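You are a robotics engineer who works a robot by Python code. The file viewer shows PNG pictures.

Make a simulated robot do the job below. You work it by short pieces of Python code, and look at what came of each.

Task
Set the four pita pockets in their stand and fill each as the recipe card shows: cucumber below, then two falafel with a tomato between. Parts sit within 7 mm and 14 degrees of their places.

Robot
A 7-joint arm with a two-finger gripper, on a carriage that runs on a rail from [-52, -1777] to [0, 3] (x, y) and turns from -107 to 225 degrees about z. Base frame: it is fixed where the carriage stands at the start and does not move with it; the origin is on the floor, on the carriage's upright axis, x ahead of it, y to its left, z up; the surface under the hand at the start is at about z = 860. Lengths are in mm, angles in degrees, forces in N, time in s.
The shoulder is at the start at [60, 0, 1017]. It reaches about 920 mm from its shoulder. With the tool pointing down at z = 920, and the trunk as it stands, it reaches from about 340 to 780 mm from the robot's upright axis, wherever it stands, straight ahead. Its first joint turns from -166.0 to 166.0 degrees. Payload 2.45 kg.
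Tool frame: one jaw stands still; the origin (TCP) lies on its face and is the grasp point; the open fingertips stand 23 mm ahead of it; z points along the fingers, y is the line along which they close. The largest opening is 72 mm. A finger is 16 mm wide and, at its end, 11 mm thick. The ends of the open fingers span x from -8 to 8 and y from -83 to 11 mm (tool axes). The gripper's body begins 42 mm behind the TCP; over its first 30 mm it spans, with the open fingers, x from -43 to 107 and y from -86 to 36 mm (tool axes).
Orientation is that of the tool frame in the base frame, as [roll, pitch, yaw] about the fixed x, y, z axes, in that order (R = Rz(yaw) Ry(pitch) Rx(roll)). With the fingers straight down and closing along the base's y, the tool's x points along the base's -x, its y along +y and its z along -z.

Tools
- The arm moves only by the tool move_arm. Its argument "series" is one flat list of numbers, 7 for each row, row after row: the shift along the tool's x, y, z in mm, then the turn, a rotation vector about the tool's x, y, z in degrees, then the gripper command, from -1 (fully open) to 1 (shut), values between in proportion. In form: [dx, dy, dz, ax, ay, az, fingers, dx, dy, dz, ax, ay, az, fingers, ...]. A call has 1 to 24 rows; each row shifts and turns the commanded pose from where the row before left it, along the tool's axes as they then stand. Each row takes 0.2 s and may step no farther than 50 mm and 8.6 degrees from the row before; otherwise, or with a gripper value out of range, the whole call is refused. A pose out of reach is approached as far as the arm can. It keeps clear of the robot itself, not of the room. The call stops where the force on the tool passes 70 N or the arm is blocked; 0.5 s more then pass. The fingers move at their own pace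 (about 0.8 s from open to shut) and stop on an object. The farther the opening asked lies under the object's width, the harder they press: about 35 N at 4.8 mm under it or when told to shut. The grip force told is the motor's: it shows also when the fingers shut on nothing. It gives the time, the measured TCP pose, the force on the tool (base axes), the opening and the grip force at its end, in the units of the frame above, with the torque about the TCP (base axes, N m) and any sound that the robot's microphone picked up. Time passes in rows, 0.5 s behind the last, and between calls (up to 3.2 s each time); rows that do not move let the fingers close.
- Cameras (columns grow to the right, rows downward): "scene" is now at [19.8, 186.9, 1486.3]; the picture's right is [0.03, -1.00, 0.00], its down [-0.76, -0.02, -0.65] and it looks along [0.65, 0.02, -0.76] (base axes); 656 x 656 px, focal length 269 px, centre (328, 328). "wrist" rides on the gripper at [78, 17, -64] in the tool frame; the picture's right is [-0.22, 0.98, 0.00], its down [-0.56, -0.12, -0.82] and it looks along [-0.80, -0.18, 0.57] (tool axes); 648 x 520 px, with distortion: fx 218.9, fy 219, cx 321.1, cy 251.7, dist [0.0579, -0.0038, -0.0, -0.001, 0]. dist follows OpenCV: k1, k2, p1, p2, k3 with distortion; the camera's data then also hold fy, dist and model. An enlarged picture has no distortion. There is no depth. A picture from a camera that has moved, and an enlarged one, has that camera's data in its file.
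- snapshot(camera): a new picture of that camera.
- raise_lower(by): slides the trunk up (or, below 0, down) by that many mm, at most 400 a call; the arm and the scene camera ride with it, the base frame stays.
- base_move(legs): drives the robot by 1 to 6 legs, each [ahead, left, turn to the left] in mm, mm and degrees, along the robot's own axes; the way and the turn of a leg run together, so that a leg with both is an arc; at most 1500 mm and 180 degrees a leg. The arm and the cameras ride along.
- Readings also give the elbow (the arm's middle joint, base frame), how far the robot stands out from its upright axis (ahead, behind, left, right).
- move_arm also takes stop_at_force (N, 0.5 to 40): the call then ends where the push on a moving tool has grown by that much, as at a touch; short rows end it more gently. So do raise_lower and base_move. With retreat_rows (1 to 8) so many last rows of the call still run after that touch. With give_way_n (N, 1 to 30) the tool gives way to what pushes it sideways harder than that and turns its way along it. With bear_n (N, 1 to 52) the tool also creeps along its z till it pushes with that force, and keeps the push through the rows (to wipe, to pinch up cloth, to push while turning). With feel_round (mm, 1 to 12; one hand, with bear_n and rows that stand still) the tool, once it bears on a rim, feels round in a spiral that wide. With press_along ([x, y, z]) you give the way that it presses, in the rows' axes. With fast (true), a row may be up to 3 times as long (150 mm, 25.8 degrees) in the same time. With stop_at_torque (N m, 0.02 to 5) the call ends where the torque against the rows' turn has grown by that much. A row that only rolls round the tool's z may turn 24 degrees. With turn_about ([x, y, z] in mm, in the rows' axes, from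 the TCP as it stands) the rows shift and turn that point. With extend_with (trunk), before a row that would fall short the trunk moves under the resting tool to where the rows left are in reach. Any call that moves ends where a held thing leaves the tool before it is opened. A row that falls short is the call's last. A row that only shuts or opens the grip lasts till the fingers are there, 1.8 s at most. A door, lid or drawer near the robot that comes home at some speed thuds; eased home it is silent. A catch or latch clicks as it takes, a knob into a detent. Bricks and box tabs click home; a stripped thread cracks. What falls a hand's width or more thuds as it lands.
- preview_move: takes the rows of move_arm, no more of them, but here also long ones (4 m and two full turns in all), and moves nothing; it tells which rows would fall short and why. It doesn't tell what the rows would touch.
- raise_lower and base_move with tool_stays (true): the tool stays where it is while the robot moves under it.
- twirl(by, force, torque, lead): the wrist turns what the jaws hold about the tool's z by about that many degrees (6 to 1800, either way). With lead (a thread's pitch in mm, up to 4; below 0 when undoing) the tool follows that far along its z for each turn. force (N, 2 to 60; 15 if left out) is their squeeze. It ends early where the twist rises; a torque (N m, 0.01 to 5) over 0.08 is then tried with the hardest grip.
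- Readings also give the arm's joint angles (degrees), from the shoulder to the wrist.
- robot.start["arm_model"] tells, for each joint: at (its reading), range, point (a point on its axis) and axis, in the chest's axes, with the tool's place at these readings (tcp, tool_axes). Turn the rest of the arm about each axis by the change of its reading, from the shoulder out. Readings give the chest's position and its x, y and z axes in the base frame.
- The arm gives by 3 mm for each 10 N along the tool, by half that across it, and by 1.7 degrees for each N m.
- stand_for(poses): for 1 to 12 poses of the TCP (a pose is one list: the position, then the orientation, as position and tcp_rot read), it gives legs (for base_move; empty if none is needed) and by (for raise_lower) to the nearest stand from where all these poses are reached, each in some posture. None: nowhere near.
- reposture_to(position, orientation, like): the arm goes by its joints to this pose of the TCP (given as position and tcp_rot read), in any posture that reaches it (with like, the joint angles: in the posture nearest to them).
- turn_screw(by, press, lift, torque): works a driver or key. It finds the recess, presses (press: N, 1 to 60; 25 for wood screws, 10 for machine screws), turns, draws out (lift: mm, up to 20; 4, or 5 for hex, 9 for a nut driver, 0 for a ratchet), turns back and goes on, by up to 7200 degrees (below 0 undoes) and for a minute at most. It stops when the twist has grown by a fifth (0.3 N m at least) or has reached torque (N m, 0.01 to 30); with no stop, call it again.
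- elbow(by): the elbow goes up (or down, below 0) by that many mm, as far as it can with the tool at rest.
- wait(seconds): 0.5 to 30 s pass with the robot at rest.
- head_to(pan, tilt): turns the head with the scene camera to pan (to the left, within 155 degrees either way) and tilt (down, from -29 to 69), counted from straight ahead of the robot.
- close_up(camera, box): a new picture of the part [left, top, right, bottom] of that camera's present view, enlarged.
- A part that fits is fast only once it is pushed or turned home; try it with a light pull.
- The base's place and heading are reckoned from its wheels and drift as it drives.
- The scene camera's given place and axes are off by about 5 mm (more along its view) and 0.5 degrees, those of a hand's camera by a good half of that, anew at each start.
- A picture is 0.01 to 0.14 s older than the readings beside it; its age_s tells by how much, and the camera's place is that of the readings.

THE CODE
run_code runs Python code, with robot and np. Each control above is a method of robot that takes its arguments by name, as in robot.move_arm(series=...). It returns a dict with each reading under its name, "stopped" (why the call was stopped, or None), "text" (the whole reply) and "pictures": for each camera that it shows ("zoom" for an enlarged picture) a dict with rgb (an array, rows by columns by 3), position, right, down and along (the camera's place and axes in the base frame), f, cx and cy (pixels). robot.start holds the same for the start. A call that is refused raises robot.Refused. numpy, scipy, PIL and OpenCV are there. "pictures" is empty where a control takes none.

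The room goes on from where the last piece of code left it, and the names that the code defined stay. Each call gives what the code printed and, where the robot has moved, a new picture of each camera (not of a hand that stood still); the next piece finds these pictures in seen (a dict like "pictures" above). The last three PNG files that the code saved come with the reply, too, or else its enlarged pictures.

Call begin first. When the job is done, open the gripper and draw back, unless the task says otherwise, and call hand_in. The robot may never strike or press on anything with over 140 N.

Request:
begin()

```text
The code runs in /workdir/runs/start0.
time: 0.0
position: [457.1, -3.0, 1120.1]
tcp_rot: [180.0, 0.0, -180.0]
wrist_force: [0.1, 0.0, -0.2]
moment: [-0.01, 0.01, 0.0]
width: 72.0
grasp_force: 0.0
joint angles: [17.2, 7.8, 18.7, 109.4, -23.6, 74.4, -18.2]
elbow: [151.6, -14.6, 1415.6]
trunk travel left (down, up): [-500.0, 90.0]
robot x, y, heading: [-3.7, 1.9, -0.1]
stands out: [513.0, 228.0, 229.0, 1990.0]
chest position: [1.0, 0.0, 1016.4]
chest axes: [[1.0, 0.0, 0.0], [0.0, 1.0, 0.0], [0.0, 0.0, 1.0]]
head pan, tilt: [1.6, 49.4]
at 0 s; pictures: scene, wrist
```

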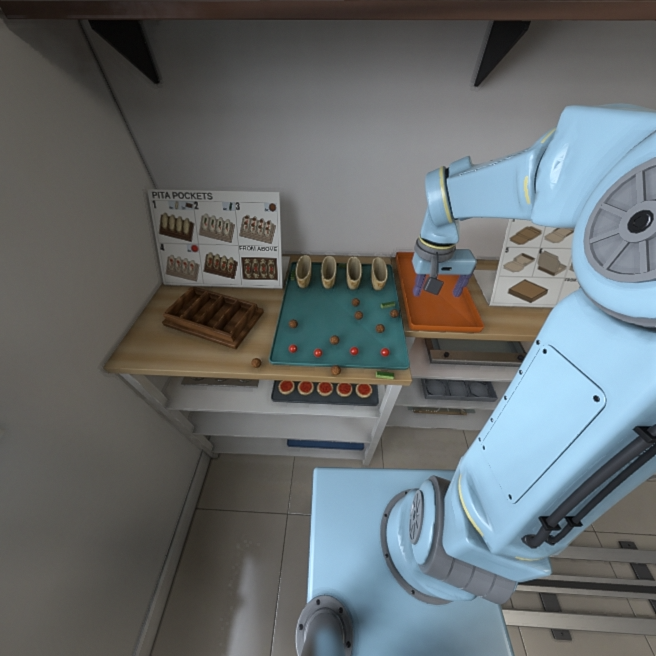

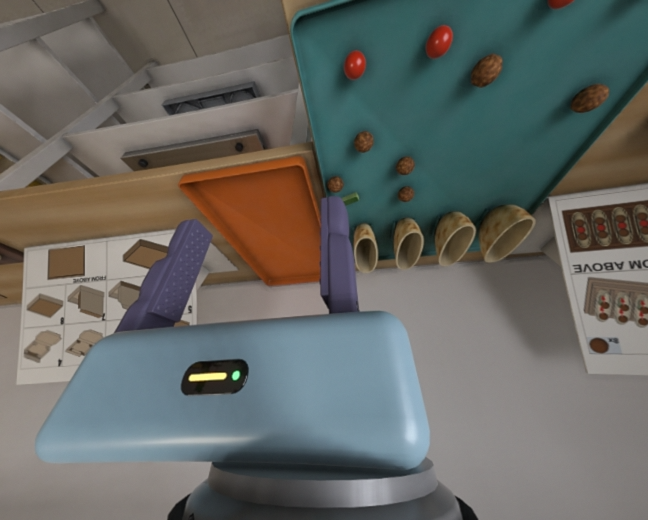

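```python
print(robot.start.keys())
print({k:v for k,v in robot.start.items() if k not in ('pictures','text')})
r=robot.close_up(camera='scene',box=[145,180,290,295])
r=robot.close_up(camera='scene',box=[265,245,420,400])
r=robot.close_up(camera='scene',box=[145,265,285,405])
print(r['text'])
print({k:v for k,v in r['pictures']['zoom'].items() if k!='rgb'}, r['pictures']['zoom']['rgb'].shape)
```

```text
dict_keys(['stopped', 'text', 'time', 'position', 'tcp_rot', 'wrist_force', 'moment', 'width', 'grasp_force', 'joint angles', 'elbow', 'trunk travel left (down, up)', 'robot x, y, heading', 'stands out', 'chest position', 'chest axes', 'head pan, tilt', 'pictures', 'arm_model'])
{'stopped': None, 'time': 0.0, 'position': [457.1, -3.0, 1120.1], 'tcp_rot': [180.0, 0.0, -180.0], 'wrist_force': [0.1, 0.0, -0.2], 'moment': [-0.01, 0.01, 0.0], 'width': 72.0, 'grasp_force': 0.0, 'joint angles': [17.2, 7.8, 18.7, 109.4, -23.6, 74.4, -18.2], 'elbow': [151.6, -14.6, 1415.6], 'trunk travel left (down, up)': [-500.0, 90.0], 'robot x, y, heading': [-3.7, 1.9, -0.1], 'stands out': [513.0, 228.0, 229.0, 1990.0], 'chest position': [1.0, 0.0, 1016.4], 'chest axes': [[1.0, 0.0, 0.0], [0.0, 1.0, 0.0], [0.0, 0.0, 1.0]], 'head pan, tilt': [1.6, 49.4], 'arm_model': {'at': [17.24, 7.85, 18.69, 109.41, -23.6, 74.43, -18.25], 'range': [[-164.0, 164.0], [-84.0, 118.0], [-147.0, 147.0], [2.0, 147.0], [-164.0, 164.0], [-164.0, 164.0], [-172.0, 172.0]], 'point': [[60.0, 0.0, -168.4], [60.0, 0.0, 0.0], [75.9, -4.9, 120.6], [150.9, -15.3, 397.1], [260.6, -12.3, 384.4], [457.1, -3.5, 285.0], [457.1, -3.5, 215.0]], 'axis': [[0.0, 0.0, -1.0], [0.2963, 0.9551, 0.0], [0.1304, -0.0404, 0.9906], [-0.0225, 0.9988, 0.0437], [0.8915, 0.0399, -0.4513], [0.2712, 0.8225, -0.5], [0.0001, 0.0002, -1.0]], 'slides':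 [False, False, False, False, False, False, False], 'tcp': [457.2, -3.5, 103.4], 'tool_axes': [[-1.0, -0.0001, -0.0001], [-0.0001, 1.0, 0.0002], [0.0001, 0.0002, -1.0]]}}
4.69 times; it has an f, cx and cy of its own
{'position': array([  19.8,  186.9, 1486.3]), 'right': array([ 0.0287, -0.9996,  0.    ]), 'down': array([-0.759 , -0.0218, -0.6508]), 'along': array([ 0.6505,  0.0187, -0.7593]), 'f': 1261.3, 'cx': 857.5, 'cy': 295.2, 'age_s': 0.09} (656, 656, 3)
at 0 s; pictures: 002_zoom.png, 003_zoom.png, 004_zoom.png
```

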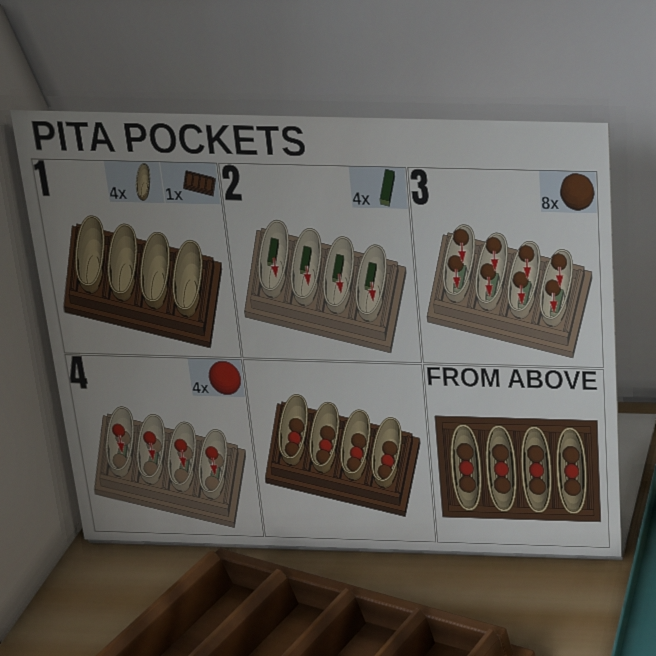

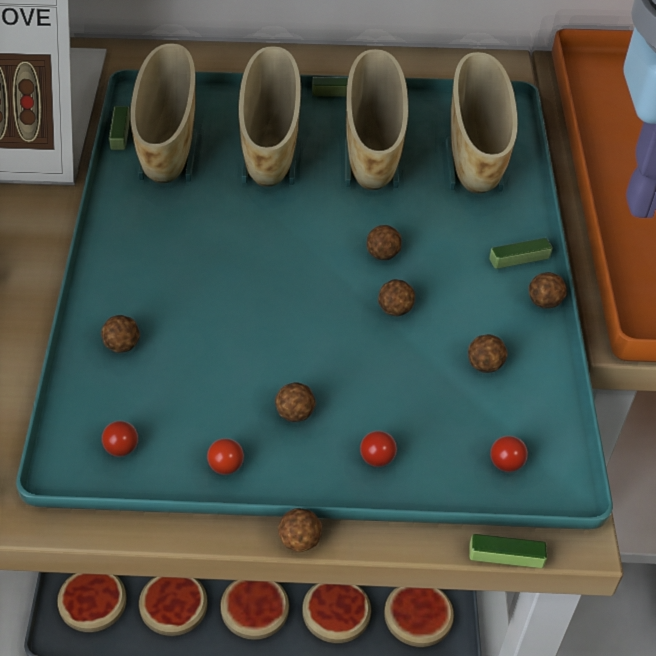

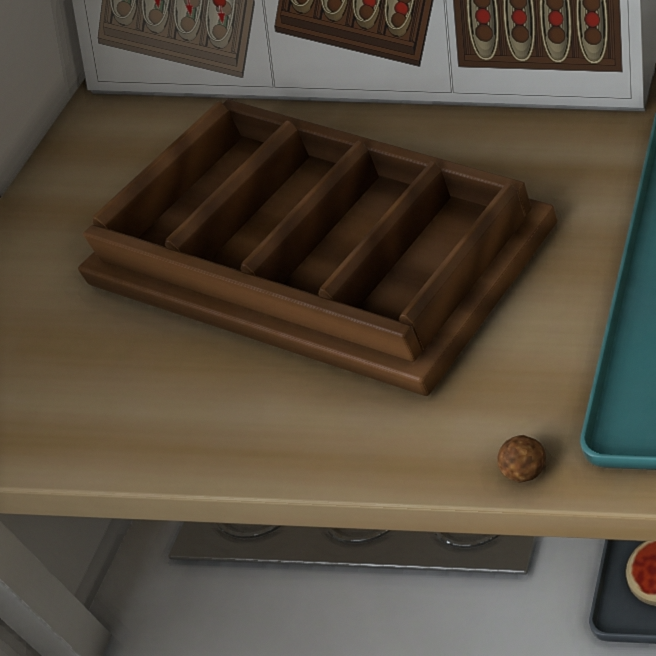

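```python
r=robot.close_up(camera='scene',box=[148,198,240,246])
r=robot.close_up(camera='scene',box=[235,240,285,290])
r=robot.close_up(camera='scene',box=[192,198,242,248])
```

```text
at 0 s; pictures: 005_zoom.png, 006_zoom.png, 007_zoom.png
```

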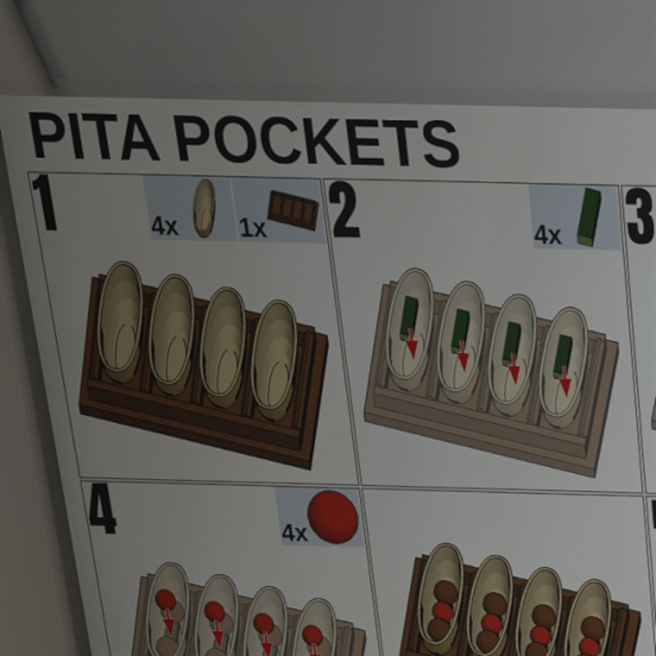

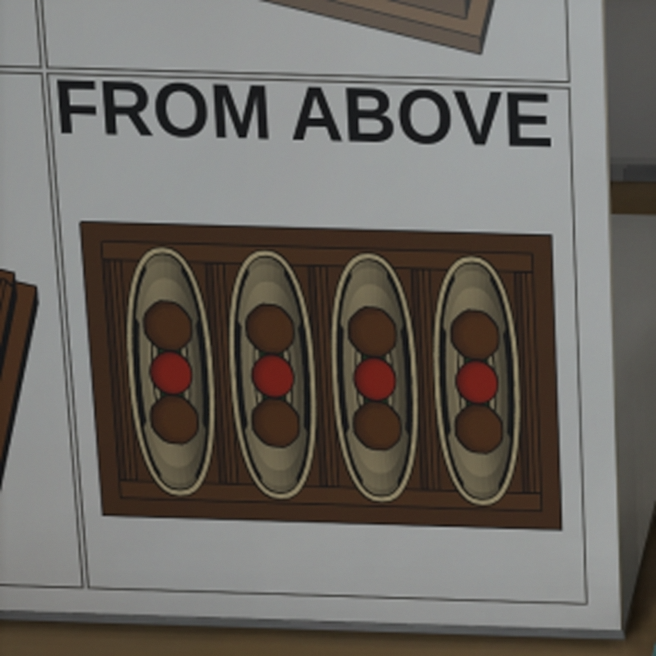

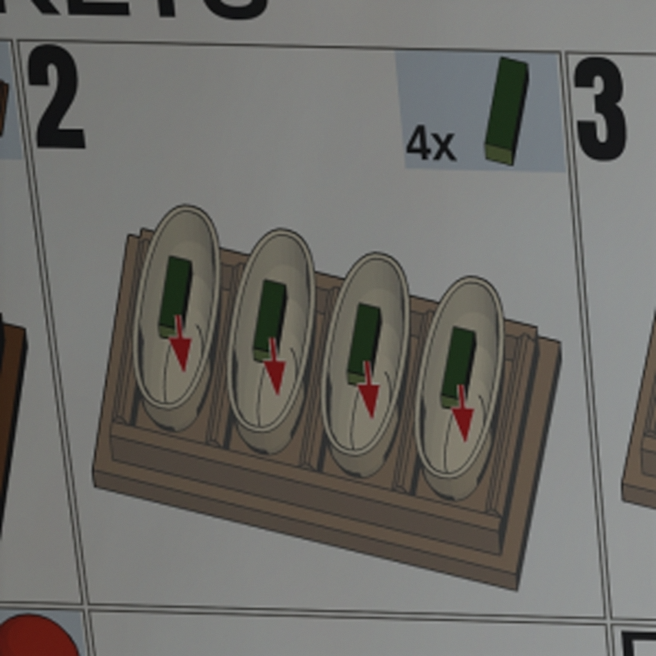

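```python
import cv2, json
from PIL import Image, ImageDraw
from scipy.spatial.transform import Rotation as Rot
from scipy.optimize import least_squares
np.set_printoptions(precision=2,suppress=True,linewidth=160)
def ray(p,u,v):
    if 'dist' in p and p['dist'] is not None:
        K=np.array([[p['f'],0,p['cx']],[0,p.get('fy',p['f']),p['cy']],[0,0,1.]])
        xy=cv2.undistortPoints(np.array([[[u,v]]],float),K,np.array(p['dist'],float))[0,0]
    else:
        xy=np.array([(u-p['cx'])/p['f'],(v-p['cy'])/p['f']])
    d=np.array(p['along'])+xy[0]*np.array(p['right'])+xy[1]*np.array(p['down'])
    return np.array(p['position'],float),d/np.linalg.norm(d)
def onz(p,u,v,z):
    o,d=ray(p,u,v); return o+d*(z-o[2])/d[2]
def proj(p,X):
    X=np.atleast_2d(np.array(X,float))-np.array(p['position'])
    c=np.stack([X@np.array(p['right']),X@np.array(p['down']),X@np.array(p['along'])],1)
    x=c[:,0]/c[:,2];y=c[:,1]/c[:,2]
    if 'dist' in p and p['dist'] is not None:
        k1,k2,p1,p2,k3=p['dist'];r2=x*x+y*y
        f=1+k1*r2+k2*r2**2+k3*r2**3
        x,y=x*f+2*p1*x*y+p2*(r2+2*x*x), y*f+p1*(r2+2*y*y)+2*p2*x*y
    return np.stack([p['f']*x+p['cx'],p.get('fy',p['f'])*y+p['cy']],1)
def tri(obs):
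    A=np.zeros((3,3));b=np.zeros(3);rs=[]
    for p,u,v in obs:
        o,d=ray(p,u,v);M=np.eye(3)-np.outer(d,d);A+=M;b+=M@o;rs.append((o,M))
    X=np.linalg.solve(A,b)
    return X,[float(np.linalg.norm(M@(X-o))) for o,M in rs]
def zoom(cam,box):
    return robot.close_up(camera=cam,box=[int(round(b)) for b in box])['pictures']['zoom']
def meta(p): return {k:v for k,v in p.items() if k!='rgb'}
S0=robot.start['pictures']['scene'];W0=robot.start['pictures']['wrist']
print(meta(S0));print(meta(W0))
Zt=zoom('scene',[265,245,420,400]); Zs=zoom('scene',[145,265,285,405])
for n,(u,v) in dict(f1=(384,242),f2=(397,297),f3=(547,290),f4=(488,353),f5=(120,333),f6=(295,401),f7=(300,529),t1=(119,438),t2=(225,456),t3=(378,448),t4=(508,453),c1=(120,125),c2=(330,86),c3=(520,252),c4=(508,548)).items():
    print(n,onz(Zt,u,v,875))
for u,v in [(164,100),(270,102),(377,105),(484,108)]: print('pita',onz(Zt,u,v,920))
for u,v in [(80,272),(427,393),(556,215),(521,458)]: print('stand',onz(Zs,u,v,862))
for u,v in [(88,230),(412,330),(522,182),(222,102)]: print('standtop',onz(Zs,u,v,895))
for u,v in [(18,490),(610,518),(537,82),(112,70)]: print('tray',onz(Zt,u,v,872))
```

```text
{'position': array([  19.8,  186.9, 1486.3]), 'right': array([ 0.03, -1.  ,  0.  ]), 'down': array([-0.76, -0.02, -0.65]), 'along': array([ 0.65,  0.02, -0.76]), 'f': 269.2, 'cx': 328.0, 'cy': 328.0, 'age_s': 0.09}
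{'position': array([ 381.9,   14.9, 1185.9]), 'right': array([0.22, 0.98, 0.  ]), 'down': array([ 0.56, -0.13,  0.82]), 'along': array([ 0.8 , -0.18, -0.57]), 'f': 218.9, 'cx': 321.1, 'cy': 251.7, 'fy': 219.0, 'dist': array([ 0.06, -0.  , -0.  , -0.  ,  0.  ]), 'model': 'radial', 'age_s': 0.097}
f1 [656.9  114.78 875.  ]
f2 [598.93 107.44 875.  ]
f3 [609.26  -3.97 875.  ]
f4 [546.41  45.72 875.  ]
f5 [557.76 307.45 875.  ]
f6 [499.49 181.34 875.  ]
f7 [398.28 176.95 875.  ]
t1 [464.98 297.65 875.  ]
t2 [452.43 226.6  875.  ]
t3 [461.75 126.19 875.  ]
t4 [460.16  41.03 875.  ]
c1 [793.66 334.05 875.  ]
c2 [853.48 154.86 875.  ]
c3 [648.9   11.38 875.  ]
c4 [388.36  48.84 875.  ]
pita [769.65 291.31 920.  ]
pita [769.49 205.71 920.  ]
pita [768.05 119.66 920.  ]
pita [766.62  34.09 920.  ]
stand [560.09 717.6  862.  ]
stand [468.39 463.05 862.  ]
stand [621.47 412.15 862.  ]
stand [423.18 396.09 862.  ]
standtop [567.56 699.98 895.  ]
standtop [491.03 469.26 895.  ]
standtop [619.62 428.64 895.  ]
standtop [694.19 658.14 895.  ]
tray [424.07 358.45 872.  ]
tray [413.81 -18.54 872.  ]
tray [868.72 -29.6  872.  ]
tray [875.66 350.81 872.  ]
at 0 s; pictures: 008_zoom.png, 009_zoom.png
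```

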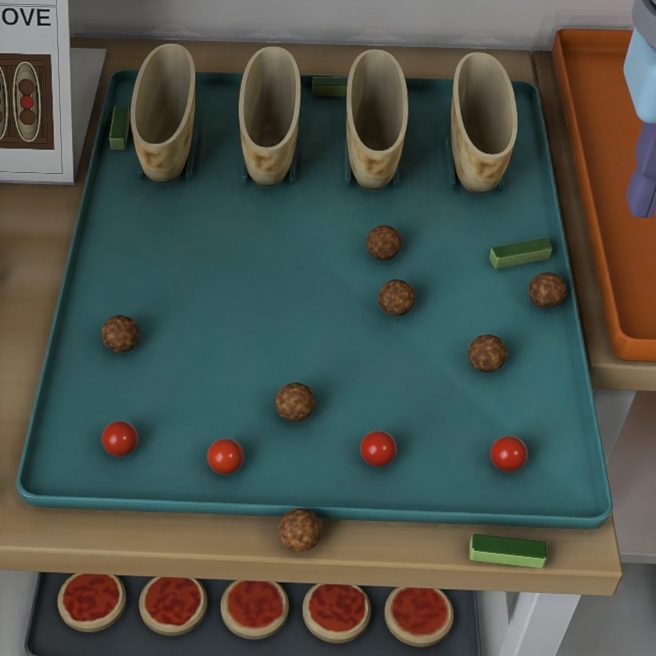

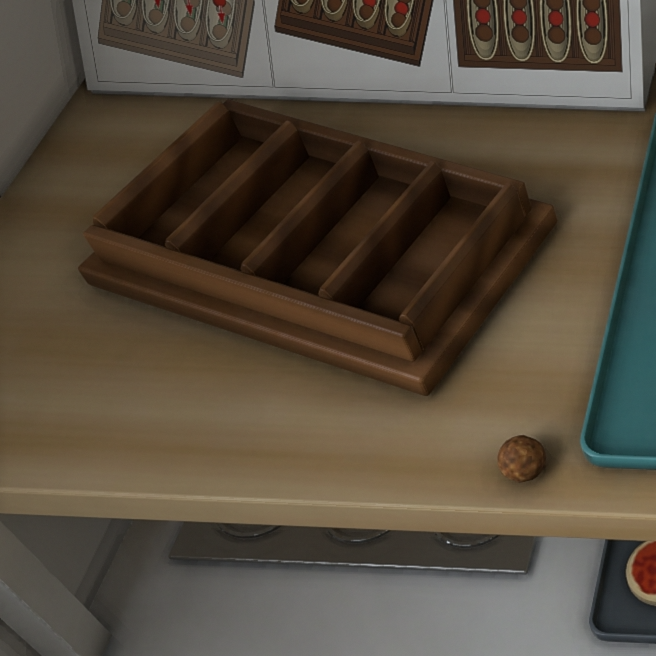

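```python
for n,a,b in [('t4',(508,453),(355,65)),('t3',(378,448),(439,41)),('f6',(295,401),(487,70)),('f5',(120,333),(590,98)),('f4',(488,353),(364,141)),('f2',(397,297),(405,165)),('f1',(384,242),(406,194)),('f3',(547,290),(335,184))]:
    print(n,tri([(Zt,*a),(W0,*b)]))
for P in [[620,648,920],[602,592,920],[584,536,920],[565,480,920],[770,291,920],[853,155,880]]:
    print(P,robot.stand_for(poses=[P+[180,0,180]])['text'])
z=zoom('wrist',[340,170,560,300])
```

```text
t4 (array([484.23,  33.98, 842.53]), [0.9330931199187021, 0.9330931199185518])
t3 (array([483.42, 124.79, 847.88]), [2.1682933738014087, 2.1682933738015886])
f6 (array([521.04, 182.75, 852.41]), [3.4207042672986634, 3.420704267298767])
f5 (array([581.63, 313.29, 855.53]), [5.238732076267307, 5.2387320762673495])
f4 (array([577.82,  39.18, 841.36]), [2.3684304431832004, 2.368430443183207])
f2 (array([631.32, 104.57, 845.56]), [3.4964349340781102, 3.4964349340782377])
f1 (array([693.3 , 111.93, 846.94]), [5.031133183907399, 5.031133183907333])
f3 (array([664.85, -20.45, 819.59]), [1.9275457341631155, 1.9275457341631514])
[620, 648, 920] legs: None
by: None
[602, 592, 920] legs: None
by: None
[584, 536, 920] legs: None
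by: None
[565, 480, 920] legs: [[0.0, 0.0, 15.0]]
by: 0.0
[770, 291, 920] legs: None
by: None
[853, 155, 880] legs: None
by: None
at 0 s; pictures: scene, wrist, 016_zoom.png
```

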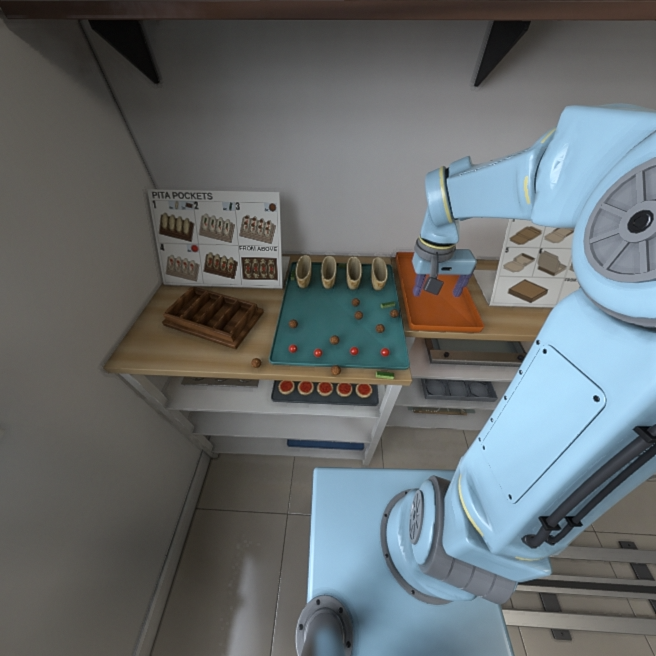

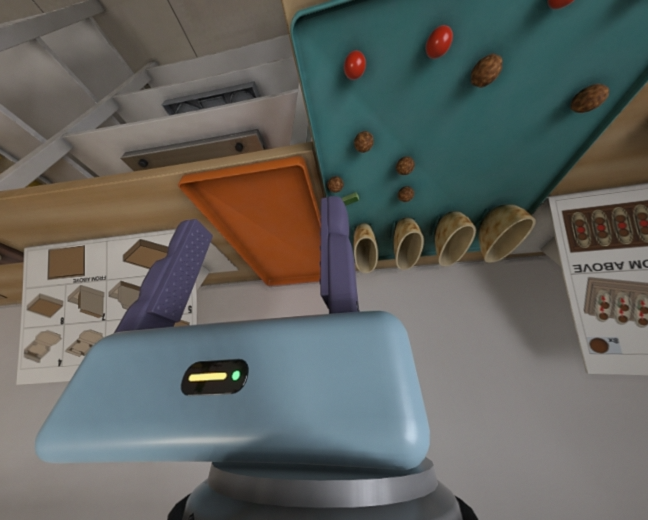

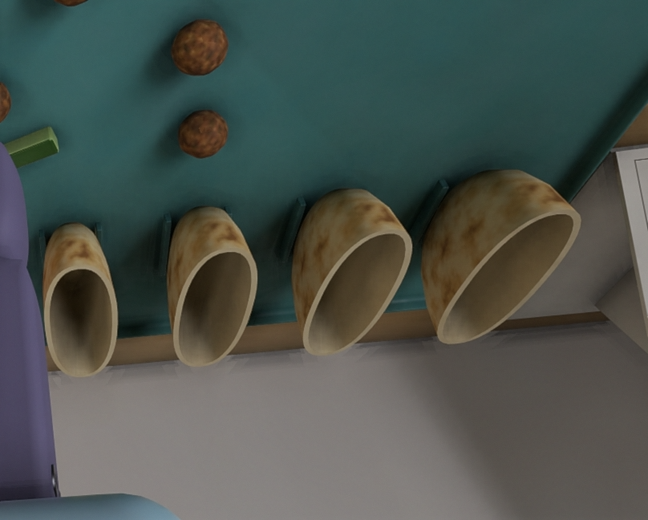

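```python
ST=dict(robot.start)
def upd(r):
    global ST
    if 'position' in r: ST=r
    return r
def Rm(rpy): return Rot.from_euler('xyz',rpy,degrees=True).as_matrix()
def rpy(R): return Rot.from_matrix(R).as_euler('xyz',degrees=True)
def pose(): return np.array(ST['position'],float),Rm(ST['tcp_rot'])
R0=Rm([180,0,180])
def Rz(a): return Rot.from_euler('z',a,degrees=True).as_matrix()
def ori(yaw,tilt=0,tdir=0):
    # yaw: turn about vertical from start orientation; tilt: fingertips lean toward azimuth tdir
    ax=np.array([np.sin(np.radians(tdir)),-np.cos(np.radians(tdir)),0])
    return Rot.from_rotvec(ax*np.radians(tilt)).as_matrix()@Rz(yaw)@R0
GRIP=-1.0
def g_of(w): return float(np.clip(1-2*w/72,-1,1))
def rows_to(p0,Ra,p1,Rb,g,step=40,astep=7.5,nmin=1):
    rv=Rot.from_matrix(Ra.T@Rb).as_rotvec()
    n=int(max(nmin,np.ceil(np.linalg.norm(p1-p0)/step),np.ceil(np.degrees(np.linalg.norm(rv))/astep)))
    rows=[];R=Ra.copy()
    for i in range(n):
        d=R.T@((p1-p0)/n)
        rows.append(list(d)+list(np.degrees(rv)/n)+[g])
        R=R@Rot.from_rotvec(rv/n).as_matrix()
    return rows
def flat(rows): return [float(x) for r in rows for x in r]
def prev(p,R):
    p0,Ra=pose(); rows=rows_to(p0,Ra,np.array(p,float),R,GRIP,step=100,astep=20)
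    return robot.preview_move(series=flat(rows))['text']
print(ori(0,30,45)[:,2])
print(prev([780,0,930],ori(0)))
print(prev([790,0,930],ori(0)))
print(prev([620,648,930],ori(0,40,46)))
print(prev([620,648,930],ori(-18,45,46)))
```

```text
[ 0.35  0.35 -0.87]
every row is in reach
every row is in reach
would fall short: row 7 (row 7: the arm is stretched; short by 12.0 mm and 1.0 degrees; no clear posture reaches the last pose from here; with extend_with the robot looks for a place from which the rows are in reach)
every row is in reach
at 0 s; pictures: scene, wrist
```

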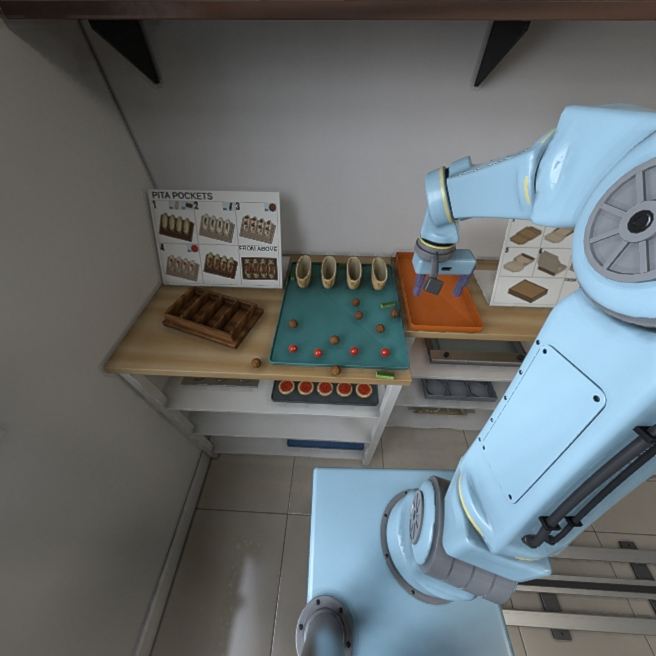

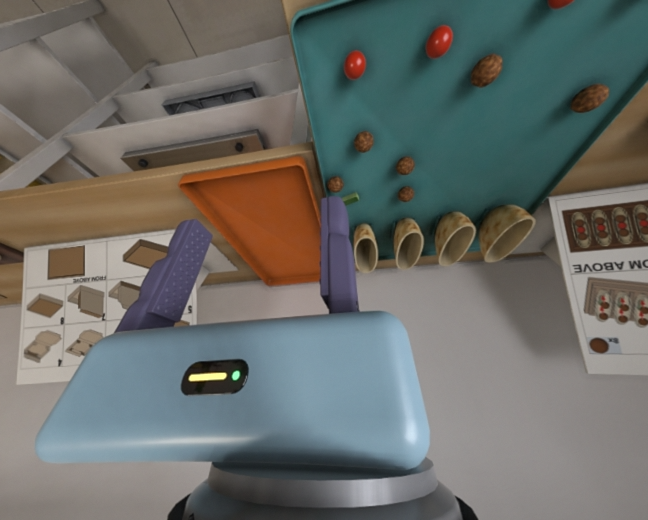

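```python
def show(r=None):
    r=r or ST
    print({k:r[k] for k in ['time','stopped','position','tcp_rot','wrist_force','width','grasp_force','joint angles','elbow'] if k in r})
r=upd(robot.raise_lower(by=60)); show()
r=upd(robot.base_move(legs=[[0,0,25]])); print(r['text'])
```

```text
{'time': 1.3, 'stopped': None, 'position': [456.7, -3.5, 1179.7], 'tcp_rot': [180.0, 0.0, -180.0], 'wrist_force': [0.1, 0.1, 0.8], 'width': 72.0, 'grasp_force': 0.1, 'joint angles': [16.9, 7.8, 18.3, 109.4, -23.5, 74.5, -18.3], 'elbow': [150.4, -14.9, 1472.1]}
time: 3.1
position: [415.9, 190.0, 1180.8]
tcp_rot: [180.0, 0.0, -155.0]
wrist_force: [0.5, 0.5, 0.3]
moment: [0.01, 0.01, -0.01]
width: 72.0
grasp_force: 0.1
joint angles: [16.9, 7.8, 18.3, 109.4, -23.6, 74.5, -18.3]
elbow: [140.1, 47.6, 1472.1]
trunk travel left (down, up): [-560.0, 30.0]
robot x, y, heading: [1.9, -0.7, 24.8]
stands out: [513.0, 1001.0, 245.0, 1830.0]
chest position: [-1.3, 1.2, 1077.1]
chest axes: [[0.9063, 0.4227, 0.0], [-0.4227, 0.9063, 0.0], [0.0, 0.0, 1.0]]
head pan, tilt: [1.6, 49.4]
at 3 s; pictures: scene, wrist
```

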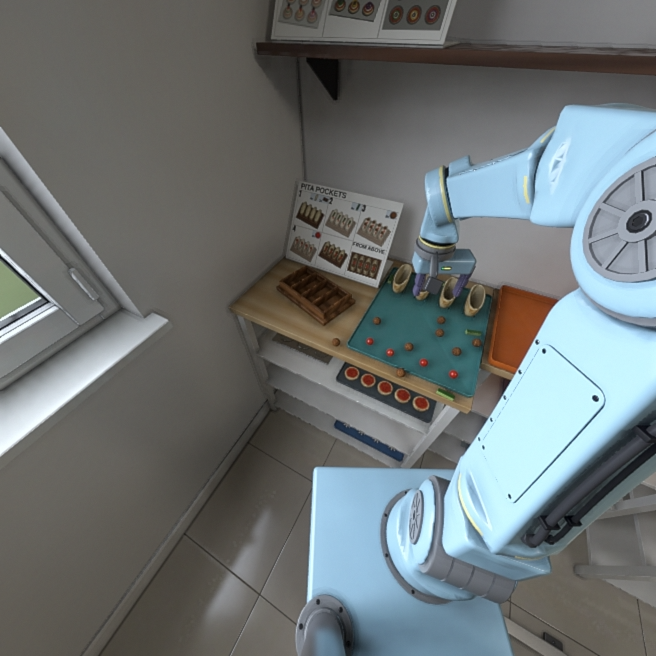

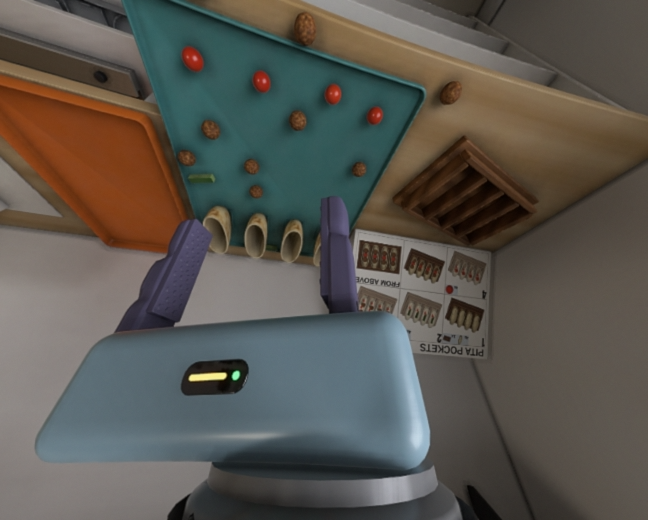

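```python
def goto(p,R=None,g=None,step=40,astep=7.5,nmin=1,quiet=False,**kw):
    global GRIP
    p0,Ra=pose()
    if R is None: R=Ra
    if g is not None: GRIP=g
    p=np.array(p,float)
    rows=rows_to(p0,Ra,p,R,GRIP,step,astep,nmin)
    for i in range(0,len(rows),24):
        r=upd(robot.move_arm(series=flat(rows[i:i+24]),**kw))
        if r['stopped']: break
    p1,R1=pose()
    e=p1-p; ea=np.degrees(Rot.from_matrix(R1@R.T).as_rotvec())
    if not quiet or r['stopped'] or np.linalg.norm(e)>3:
        print('at',p1,'err',e,'aerr',ea,'F',r['wrist_force'],'w',r['width'],'gf',r['grasp_force'],'stop',r['stopped'], 'J',r['joint angles'])
    for l in r['text'].split('\n'):
        if any(s in l.lower() for s in ['sound','short','thud','click','heard']): print('  !!',l)
    return r
VIEWS=[]
def grab(name=None):
    r=robot.snapshot(camera='wrist'); p=r['pictures']['wrist']; p['tcp']=pose(); VIEWS.append(p); return p
def tomatoes(p):
    a=p['rgb'].astype(float)
    m=((a[...,0]>1.9*a[...,1])&(a[...,0]>1.9*a[...,2])&(a[...,0]>60)).astype(np.uint8)
    n,lab,st,c=cv2.connectedComponentsWithStats(m)
    return [(c[i],st[i]) for i in range(1,n) if st[i,4]>40]
V1=grab()
print(tomatoes(V1))
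r=goto([520,170,1080],ori(0)); print(r['text'])
V2=grab()
```

```text
[(array([192.1 ,  58.51]), array([182,  47,  21,  24, 359], dtype=int32)), (array([261.03,  81.06]), array([253,  71,  17,  21, 269], dtype=int32)), (array([ 95.32, 162.56]), array([    0,    77,   187,   175, 18813], dtype=int32)), (array([332.57,  93.86]), array([325,  85,  16,  19, 230], dtype=int32)), (array([374.34, 115.26]), array([367, 107,  15,  17, 189], dtype=int32))]
at [ 518.3  169.  1078.5] err [-1.7 -1.  -1.5] aerr [0.3 0.1 0.1] F [-1.5, 0.2, 0.3] w 72.0 gf 0.1 stop None J [16.0, 25.4, 10.8, 102.6, -22.0, 61.4, 5.7]
time: 4.3
position: [518.3, 169.0, 1078.5]
tcp_rot: [179.7, -0.1, -179.9]
wrist_force: [-1.5, 0.2, 0.3]
moment: [-0.01, -0.02, 0.0]
width: 72.0
grasp_force: 0.1
joint angles: [16.0, 25.4, 10.8, 102.6, -22.0, 61.4, 5.7]
elbow: [259.4, 64.5, 1427.9]
joints allow a turn about the tool's z of: [290.0, -200.0]
trunk travel left (down, up): [-560.0, 30.0]
robot x, y, heading: [1.9, -0.7, 24.8]
stands out: [598.0, 1002.0, 245.0, 1830.0]
chest position: [-1.6, 1.2, 1077.1]
chest axes: [[0.9061, 0.4231, 0.0003], [-0.4231, 0.9061, -0.0001], [-0.0004, 0.0, 1.0]]
head pan, tilt: [1.6, 49.4]
at 4 s; pictures: scene, wrist
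```

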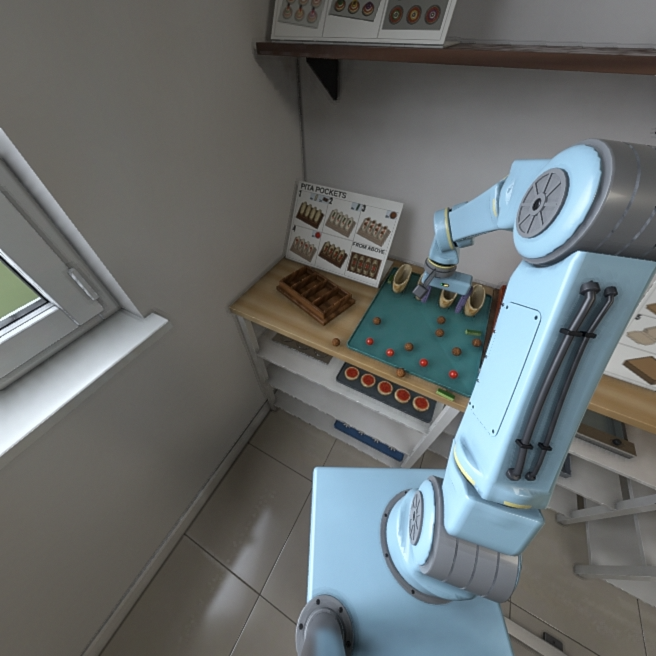

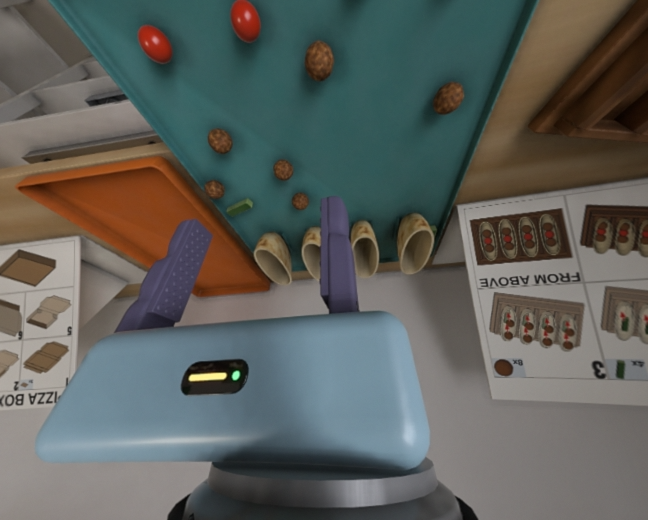

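```python
import time
def rays(p,uv):
    uv=np.asarray(uv,float)
    if p.get('dist') is not None:
        K=np.array([[p['f'],0,p['cx']],[0,p.get('fy',p['f']),p['cy']],[0,0,1.]])
        xy=cv2.undistortPoints(uv.reshape(-1,1,2),K,np.array(p['dist'],float))[:,0]
    else: xy=(uv-[p['cx'],p['cy']])/[p['f'],p.get('fy',p['f'])]
    d=np.array(p['along'])+xy[:,:1]*np.array(p['right'])+xy[:,1:]*np.array(p['down'])
    return d/np.linalg.norm(d,axis=1,keepdims=True)
def cone(d):
    keep=np.ones(len(d),bool)
    for it in range(4):
        n=np.linalg.lstsq(d[keep],np.ones(keep.sum()),rcond=None)[0]
        c=n/np.linalg.norm(n); a=np.arccos(np.clip(d@c,-1,1)); am=np.median(a[keep])
        s=np.std(a[keep]); keep=np.abs(a-am)<2*s+1e-5
    return c,am,np.std(a)/am
def balls_in(p):
    a=cv2.GaussianBlur(p['rgb'].astype(np.float32),(0,0),0.6)
    s=(a[...,0]-a[...,1])/(a.sum(2)+10)
    s=cv2.resize(s,None,fx=4,fy=4,interpolation=cv2.INTER_CUBIC)
    m=(s>0.02).astype(np.uint8)
    cs,_=cv2.findContours(m,cv2.RETR_LIST,cv2.CHAIN_APPROX_NONE)
    out=[]
    for c in cs:
        if 100<len(c)<1500:
            uv=(c[:,0]+0.5)/4-0.5
            if uv.min()<1: continue
            d,am,q=cone(rays(p,uv))
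            if q<0.06: out.append((d,am,q,uv.mean(0)))
    return out
for V in (V1,V2):
    for d,am,q,uv in balls_in(V):
        o=np.array(V['position']);t=(873-o[2])/d[2];print(uv,o+t*d,2*t*np.sin(am),q)
t0=time.time();z=zoom('wrist',[280,20,360,100]);print(time.time()-t0,meta(z),z['rgb'].shape)
p,R=pose(); print(R.T@(np.array(V2['position'])-p), [R.T@np.array(V2[k]) for k in ('right','down','along')])
```

```text
[255.72 191.37] [671.85 105.67 873.  ] 24.805310814588704 0.020127573925106088
[358.69 169.07] [574.11 299.43 873.  ] 24.95902124976789 0.027225701543365108
[251.31 166.23] [612.82  99.37 873.  ] 25.252595912447486 0.019121467734569055
[185.99 157.61] [622.51 -12.58 873.  ] 25.390865772415786 0.03457510134622603
[210.26 129.26] [559.72  38.83 873.  ] 25.36621766605403 0.015297507236086472
[297.39 120.17] [513.65 174.   873.  ] 25.997598236188512 0.02392628323081149
[374.47 115.32] [481.66 289.95 873.  ] 25.265952052022634 0.03484512810736367
[332.75  93.98] [468.31 219.36 873.  ] 25.103127912065165 0.03162747031103565
[261.2  81.2] [476.18 119.48 873.  ] 24.88857592090596 0.02679545812095942
[192.14  58.51] [473.51  34.86 873.  ] 24.51295004027887 0.025977891893106314
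[299.89 200.82] [673.46 100.97 873.  ] 25.57175797663683 0.013082413808222034
[282.76 169.63] [614.04  94.64 873.  ] 25.744528869662535 0.016026599477610697
[219.65 140.41] [560.53  33.68 873.  ] 25.870322105555534 0.015585855844940176
[448.1  97.8] [574.45 295.86 873.  ] 26.550673872106774 0.02276882693729148
[318.85  60.46] [513.76 169.62 873.  ] 26.75945089632986 0.016123264786167178
[154.66  43.48] [474.28  29.85 873.  ] 24.24472242595708 0.016524697700375016
2.227717161178589 {'position': array([ 442.9,  186.3, 1144.2]), 'right': array([0.22, 0.98, 0.  ]), 'down': array([ 0.56, -0.13,  0.82]), 'along': array([ 0.8 , -0.18, -0.57]), 'f': 1579.0, 'cx': 331.0, 'cy': 1584.3, 'age_s': 0.1} (520, 648, 3)
[ 75.48  17.77 -65.48] [array([-0.22,  0.98,  0.  ]), array([-0.56, -0.13, -0.82]), array([-0.8 , -0.18,  0.57])]
at 4 s; pictures: 030_zoom.png
```

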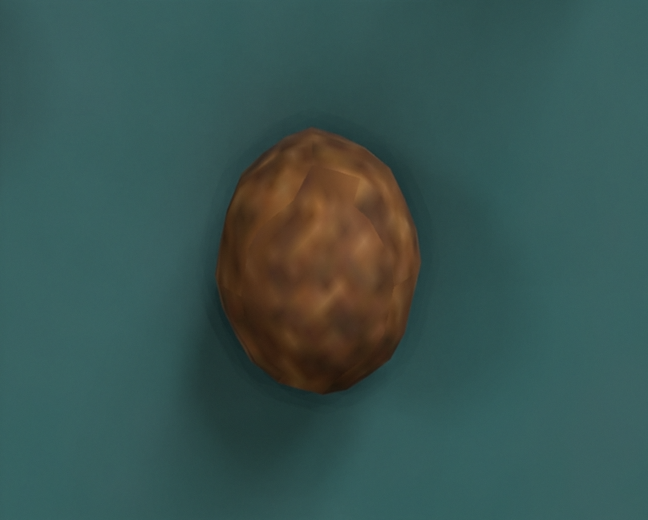

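```python
CAL=[V1,V2]
for p,yaw in [([460,170,1000],0),([560,80,1020],45),([560,60,1020],90),([620,150,1040],135),([640,170,1040],180),([560,60,1060],90),([480,150,1040],0),([520,280,1020],-45),([560,300,1020],-90)]:
    goto(p,ori(yaw)); upd(robot.wait(seconds=0.5)); V=grab(); CAL.append(V)
    print(len(balls_in(V)))
```

```text
at [ 462.9  170.9 1002.2] err [2.9 0.9 2.2] aerr [-0.1 -0.3 -0. ] F [0.5, -0.9, 0.0] w 72.0 gf 0.1 stop None J [13.0, 26.4, 9.6, 118.3, -18.4, 41.4, 16.2]
9
at [ 558.9   79.  1020. ] err [-1.1 -1.   0. ] aerr [-0.14  0.28 -0.  ] F [-0.2, -0.3, 0.2] w 72.0 gf 0.1 stop None J [32.9, 33.5, 19.7, 102.1, -29.5, 55.0, -40.6]
8
at [ 559.4   60.2 1017.3] err [-0.6  0.2 -2.7] aerr [0.1 0.2 0. ] F [0.0, -0.4, -0.6] w 72.0 gf 0.0 stop None J [42.7, 35.6, 31.0, 102.2, -38.5, 57.1, -81.1]
7
at [ 621.   150.4 1038.6] err [ 1.   0.4 -1.4] aerr [-0.07  0.07  0.1 ] F [0.0, 0.0, -0.8] w 72.0 gf 0.1 stop None J [34.8, 44.7, 37.9, 83.5, -49.6, 73.1, -121.3]
6
at [ 641.3  171.  1041. ] err [1.3 1.  1. ] aerr [-0.2  0.1  0. ] F [0.0, -0.6, -0.6] w 72.0 gf 0.0 stop None J [34.7, 49.8, 44.6, 76.8, -58.4, 79.9, -164.6]
7
at [ 558.8   58.4 1060.5] err [-1.2 -1.6  0.5] aerr [ 0.2 -0.3 -0.1] F [0.4, -1.2, -0.6] w 72.0 gf 0.3 stop None J [44.1, 32.0, 32.5, 100.2, -37.5, 62.7, -85.0]
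7
at [ 478.5  149.7 1039.7] err [-1.5 -0.3 -0.3] aerr [-0.1  0.1 -0.2] F [-0.5, -0.1, -0.4] w 72.0 gf 0.0 stop None J [19.5, 23.8, 13.8, 114.1, -21.4, 50.2, 11.3]
8
at [ 520.3  282.  1019.5] err [ 0.3  2.  -0.5] aerr [-0.   0.   0.3] F [0.4, -0.3, -0.7] w 72.0 gf 0.0 stop None J [-2.5, 35.0, 2.0, 96.5, -16.6, 56.6, 59.8]
7
at [ 561.1  298.4 1021.6] err [ 1.1 -1.6  1.6] aerr [ 0.1  0.  -0. ] F [-0.4, 0.5, -0.3] w 72.0 gf 0.2 stop None J [-8.7, 40.3, -8.8, 86.3, -10.0, 63.0, 95.8]
8
at 26 s; pictures: scene, wrist
```

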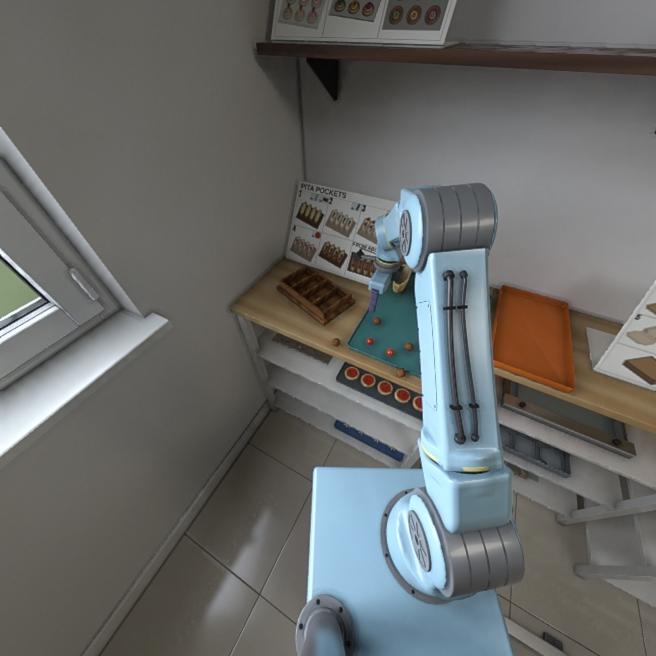

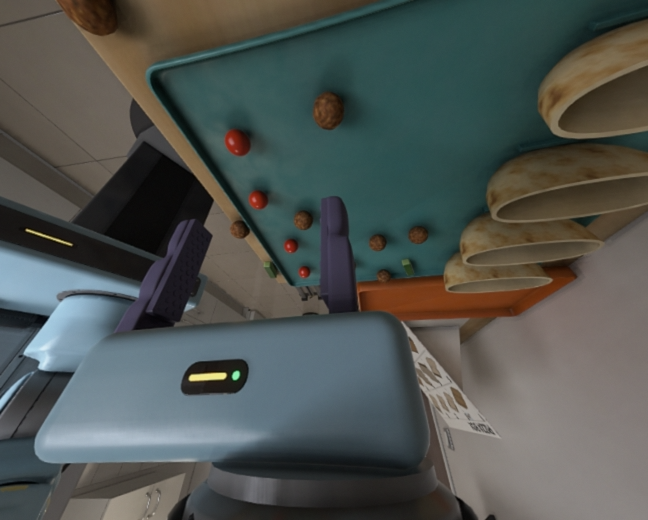

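```python
B0=dict(f1=(672,103),f2=(613,97),f3=(622,-14),f4=(560,36),f5=(574,297),f6=(513,172),t1=(481,288),t2=(468,217),t3=(476,117),t4=(474,32))
names=list(B0)
OBS=[]
for i,V in enumerate(CAL):
    for d,am,q,uv in balls_in(V):
        o=np.array(V['position']);X=o+d*(873-o[2])/d[2]
        ds=[np.hypot(*(X[:2]-B0[n])) for n in names]
        if min(ds)<25: OBS.append((i,int(np.argmin(ds)),d,am,q))
print(len(OBS))
def camfix(V,x):
    p,R=V['tcp']
    dR=R@Rot.from_rotvec(np.radians(x[3:6])).as_matrix()@R.T
    return np.array(V['position'])+R@x[:3],dR
def res(x):
    out=[]
    for i,j,d,am,q in OBS:
        o,dR=camfix(CAL[i],x); X=x[6+3*j:9+3*j]; dd=dR@d
        v=X-o; out+=list((v/np.linalg.norm(v)-dd)*300)
    return np.array(out+list(x[:3]*0.05)+list(x[3:6]*0.3))
x0=np.r_[np.zeros(6),np.array([list(B0[n])+[873] for n in names]).ravel()]
s=least_squares(res,x0,loss='soft_l1',f_scale=1.0)
print(s.x[:6],np.std(res(s.x)),np.std(res(x0)))
CX=s.x[:6].copy()
BALL={n:s.x[6+3*j:9+3*j] for j,n in enumerate(names)}
for j,n in enumerate(names):
    D=[2*np.linalg.norm(BALL[n]-camfix(CAL[i],CX)[0])*np.sin(am) for i,jj,d,am,q in OBS if jj==j]
    print(n,BALL[n],np.median(D),len(D))
rr=res(s.x)[:-6].reshape(-1,3)
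for i in range(len(CAL)): print(i,rr[[k for k,o in enumerate(OBS) if o[0]==i]].mean(0))
```

```text
83
[ 5.15 -0.35 77.86  0.16  0.26 -0.28] 0.48660135864242354 4.26751637188287
f1 [664.44 103.15 797.28] 25.40482311886589 8
f2 [605.9   96.53 797.21] 25.463512534500083 11
f3 [622.32 -17.81 789.92] 26.900632223995906 2
f4 [553.56  35.51 797.03] 25.566853572903955 9
f5 [565.31 294.93 797.84] 25.77258490126159 9
f6 [506.23 170.2  797.64] 25.728398904750243 10
t1 [473.86 285.55 796.72] 23.832058039870482 9
t2 [461.12 215.45 796.74] 24.177134810194175 9
t3 [469.79 115.6  795.97] 24.27790336382582 9
t4 [468.03  30.75 796.45] 24.118210076268635 7
0 [-0.14 -0.27  0.01]
1 [-0.25  0.63 -0.25]
2 [ 0.02 -0.16 -0.02]
3 [-0.32 -0.33 -0.45]
4 [1.46 0.41 0.24]
5 [0.01 0.16 0.02]
6 [-0.25 -0.51  0.25]
7 [-0.47  0.48  0.42]
8 [-0.12 -0.33 -0.03]
9 [0.59 0.14 0.13]
10 [ 0.08  0.18 -0.19]
at 26 s; pictures: none, as the robot has not moved
```

```python
CMD=None
def goto(p,R=None,g=None,step=40,astep=7.5,nmin=1,quiet=False,**kw):
    global GRIP
    p0,Ra=pose()
    if R is None: R=Ra
    if g is not None: GRIP=g
    p=np.array(p,float)
    rows=rows_to(p0,Ra,p,R,GRIP,step,astep,nmin)
    for i in range(0,len(rows),24):
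        r=upd(robot.move_arm(series=flat(rows[i:i+24]),**kw))
        if r['stopped']: break
    p1,R1=pose()
    e=p1-p; ea=np.degrees(Rot.from_matrix(R1@R.T).as_rotvec())
    if not quiet or r['stopped'] or np.linalg.norm(e)>3.5:
        print('at',p1,'err',e,'aerr',ea,'F',r['wrist_force'],'w',r['width'],'gf',r['grasp_force'],'stop',r['stopped'], 'J',r['joint angles'])
    for l in r['text'].split('\n'):
        if any(s in l.lower() for s in ['sound','short','thud','click','heard']): print('  !!',l)
    return r
for p,R in [([540,200,1020],ori(-30,25,0)),([500,170,1000],ori(0,-25,0)),([560,170,1000],ori(0,-30,0)),([560,120,1000],ori(90,30,0)),([560,150,1000],ori(135,30,0)),([560,150,1020],ori(90,0,0)),([540,150,1020],ori(0,25,90)),([540,150,1020],ori(0,25,-90))]:
    goto(p,R); upd(robot.wait(seconds=0.5)); V=grab(); CAL.append(V)
OBS=[]
for i,V in enumerate(CAL):
    for d,am,q,uv in balls_in(V):
        o=np.array(V['position']);X=o+d*(873-o[2])/d[2]
        ds=[np.hypot(*(X[:2]-B0[n])) for n in names]
        if min(ds)<25 and q<0.045: OBS.append((i,int(np.argmin(ds)),d,am,q))
def res(x):
    out=[]
    for i,j,d,am,q in OBS:
        o,dR=camfix(CAL[i],x); X=x[6+3*j:9+3*j]; dd=dR@d
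        v=X-o; out+=list((v/np.linalg.norm(v)-dd)*300)
    return np.array(out+list(x[:3]*0.3)+list(x[3:6]*1))
s=least_squares(res,x0,loss='soft_l1',f_scale=1.0)
print(s.x[:6],np.std(res(s.x)),np.std(res(x0)))
CX=s.x[:6].copy()
BALL={n:s.x[6+3*j:9+3*j] for j,n in enumerate(names)}
for j,n in enumerate(names):
    D=[2*np.linalg.norm(BALL[n]-camfix(CAL[i],CX)[0])*np.sin(am) for i,jj,d,am,q in OBS if jj==j]
    print(n,BALL[n],np.median(D),len(D))
rr=res(s.x)[:-6].reshape(-1,3)
for i in range(len(CAL)): print(i,rr[[k for k,o in enumerate(OBS) if o[0]==i]].mean(0))
```

```text
at [ 538.7  201.2 1019.7] err [-1.3  1.2 -0.3] aerr [0.1  0.37 0.15] F [0.8, 0.0, -0.2] w 72.0 gf 0.1 stop None J [-4.3, 27.4, -8.0, 115.9, -26.6, 17.5, 68.8]
at [500.3 169.9 999.1] err [ 0.3 -0.1 -0.9] aerr [ 0.36 -0.2   0.03] F [-0.1, -0.4, 0.6] w 72.0 gf 0.1 stop None J [25.0, 41.1, 23.2, 96.0, -29.8, 81.6, 1.2]
at [562.2 171.3 999.9] err [ 2.2  1.3 -0.1] aerr [-0.61  0.2   0.05] F [-0.3, -0.2, -0.4] w 72.0 gf 0.0 stop None J [22.8, 50.1, 20.7, 77.3, -37.5, 100.9, -8.7]
at [557.7 118.8 999.3] err [-2.3 -1.2 -0.7] aerr [-0.1  0.3 -0.2] F [0.3, -0.3, -0.9] w 72.0 gf 0.1 stop None J [24.0, 28.9, 14.9, 121.2, -89.3, 15.4, 0.3]
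at [559.5 148.  999.8] err [-0.5 -2.  -0.2] aerr [ 0.26 -0.14  0.31] F [-0.1, 0.1, -1.2] w 72.0 gf 0.2 stop None J [21.2, 29.8, 16.2, 119.6, -88.3, 18.1, -44.5]
at [ 561.3  151.9 1020.8] err [1.3 1.9 0.8] aerr [ 0.2 -0.1 -0.2] F [-0.6, 0.0, -0.4] w 72.0 gf 0.0 stop None J [33.7, 37.7, 33.4, 98.7, -41.4, 59.9, -70.5]
at [ 537.5  149.8 1018.9] err [-2.5 -0.2 -1.1] aerr [-0.1  0.2  0. ] F [-1.0, 0.0, -0.1] w 72.0 gf 0.1 stop None J [39.9, 34.3, 28.4, 107.3, 2.7, 45.3, -14.1]
at [ 542.2  151.7 1020.6] err [2.2 1.7 0.6] aerr [-0.3  0.2 -0.1] F [0.6, -0.7, -0.1] w 72.0 gf 0.0 stop None J [-0.5, 36.0, -4.3, 98.0, -43.5, 69.0, 18.2]
[ 5.57  1.18 -1.92  0.13  0.2   0.2 ] 0.5387171641081097 4.185179782534778
f1 [663.98 102.17 876.78] 25.564713999164983 13
f2 [605.18  96.09 876.62] 25.76413938302381 18
f3 [618.72 -16.98 872.65] 26.619084761243307 2
f4 [552.13  35.53 876.26] 25.688424703485545 14
f5 [566.11 295.28 877.46] 25.7855922950161 14
f6 [506.05 170.73 877.06] 26.217316723580527 15
t1 [474.65 286.68 876.04] 23.887652011279144 13
t2 [461.24 216.53 876.05] 24.218702938006686 14
t3 [469.   116.28 875.33] 24.31760858707569 14
t4 [466.45  31.47 875.81] 24.125580737653188 10
0 [0.04 0.03 0.09]
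1 [-0.46  0.57 -0.31]
2 [ 0.06 -0.4  -0.  ]
3 [-0.51 -0.97 -0.82]
4 [1.34 0.59 0.31]
5 [ 0.24  0.37 -0.08]
6 [-0.32 -0.42  0.26]
7 [-0.19  0.57  0.44]
8 [-0.55 -0.62 -0.2 ]
9 [0.7  0.06 0.16]
10 [ 0.09  0.42 -0.41]
11 [ 0.36  0.5  -0.27]
12 [ 0.79 -0.49  0.28]
13 [-0.58  0.23  0.1 ]
14 [-1.13  0.25 -0.08]
15 [ 0.57 -0.2  -0.29]
16 [-0.3   0.18  0.22]
17 [ 1.13 -0.07  0.61]
18 [-0.26 -0.48  0.14]
at 47 s; pictures: scene, wrist
```

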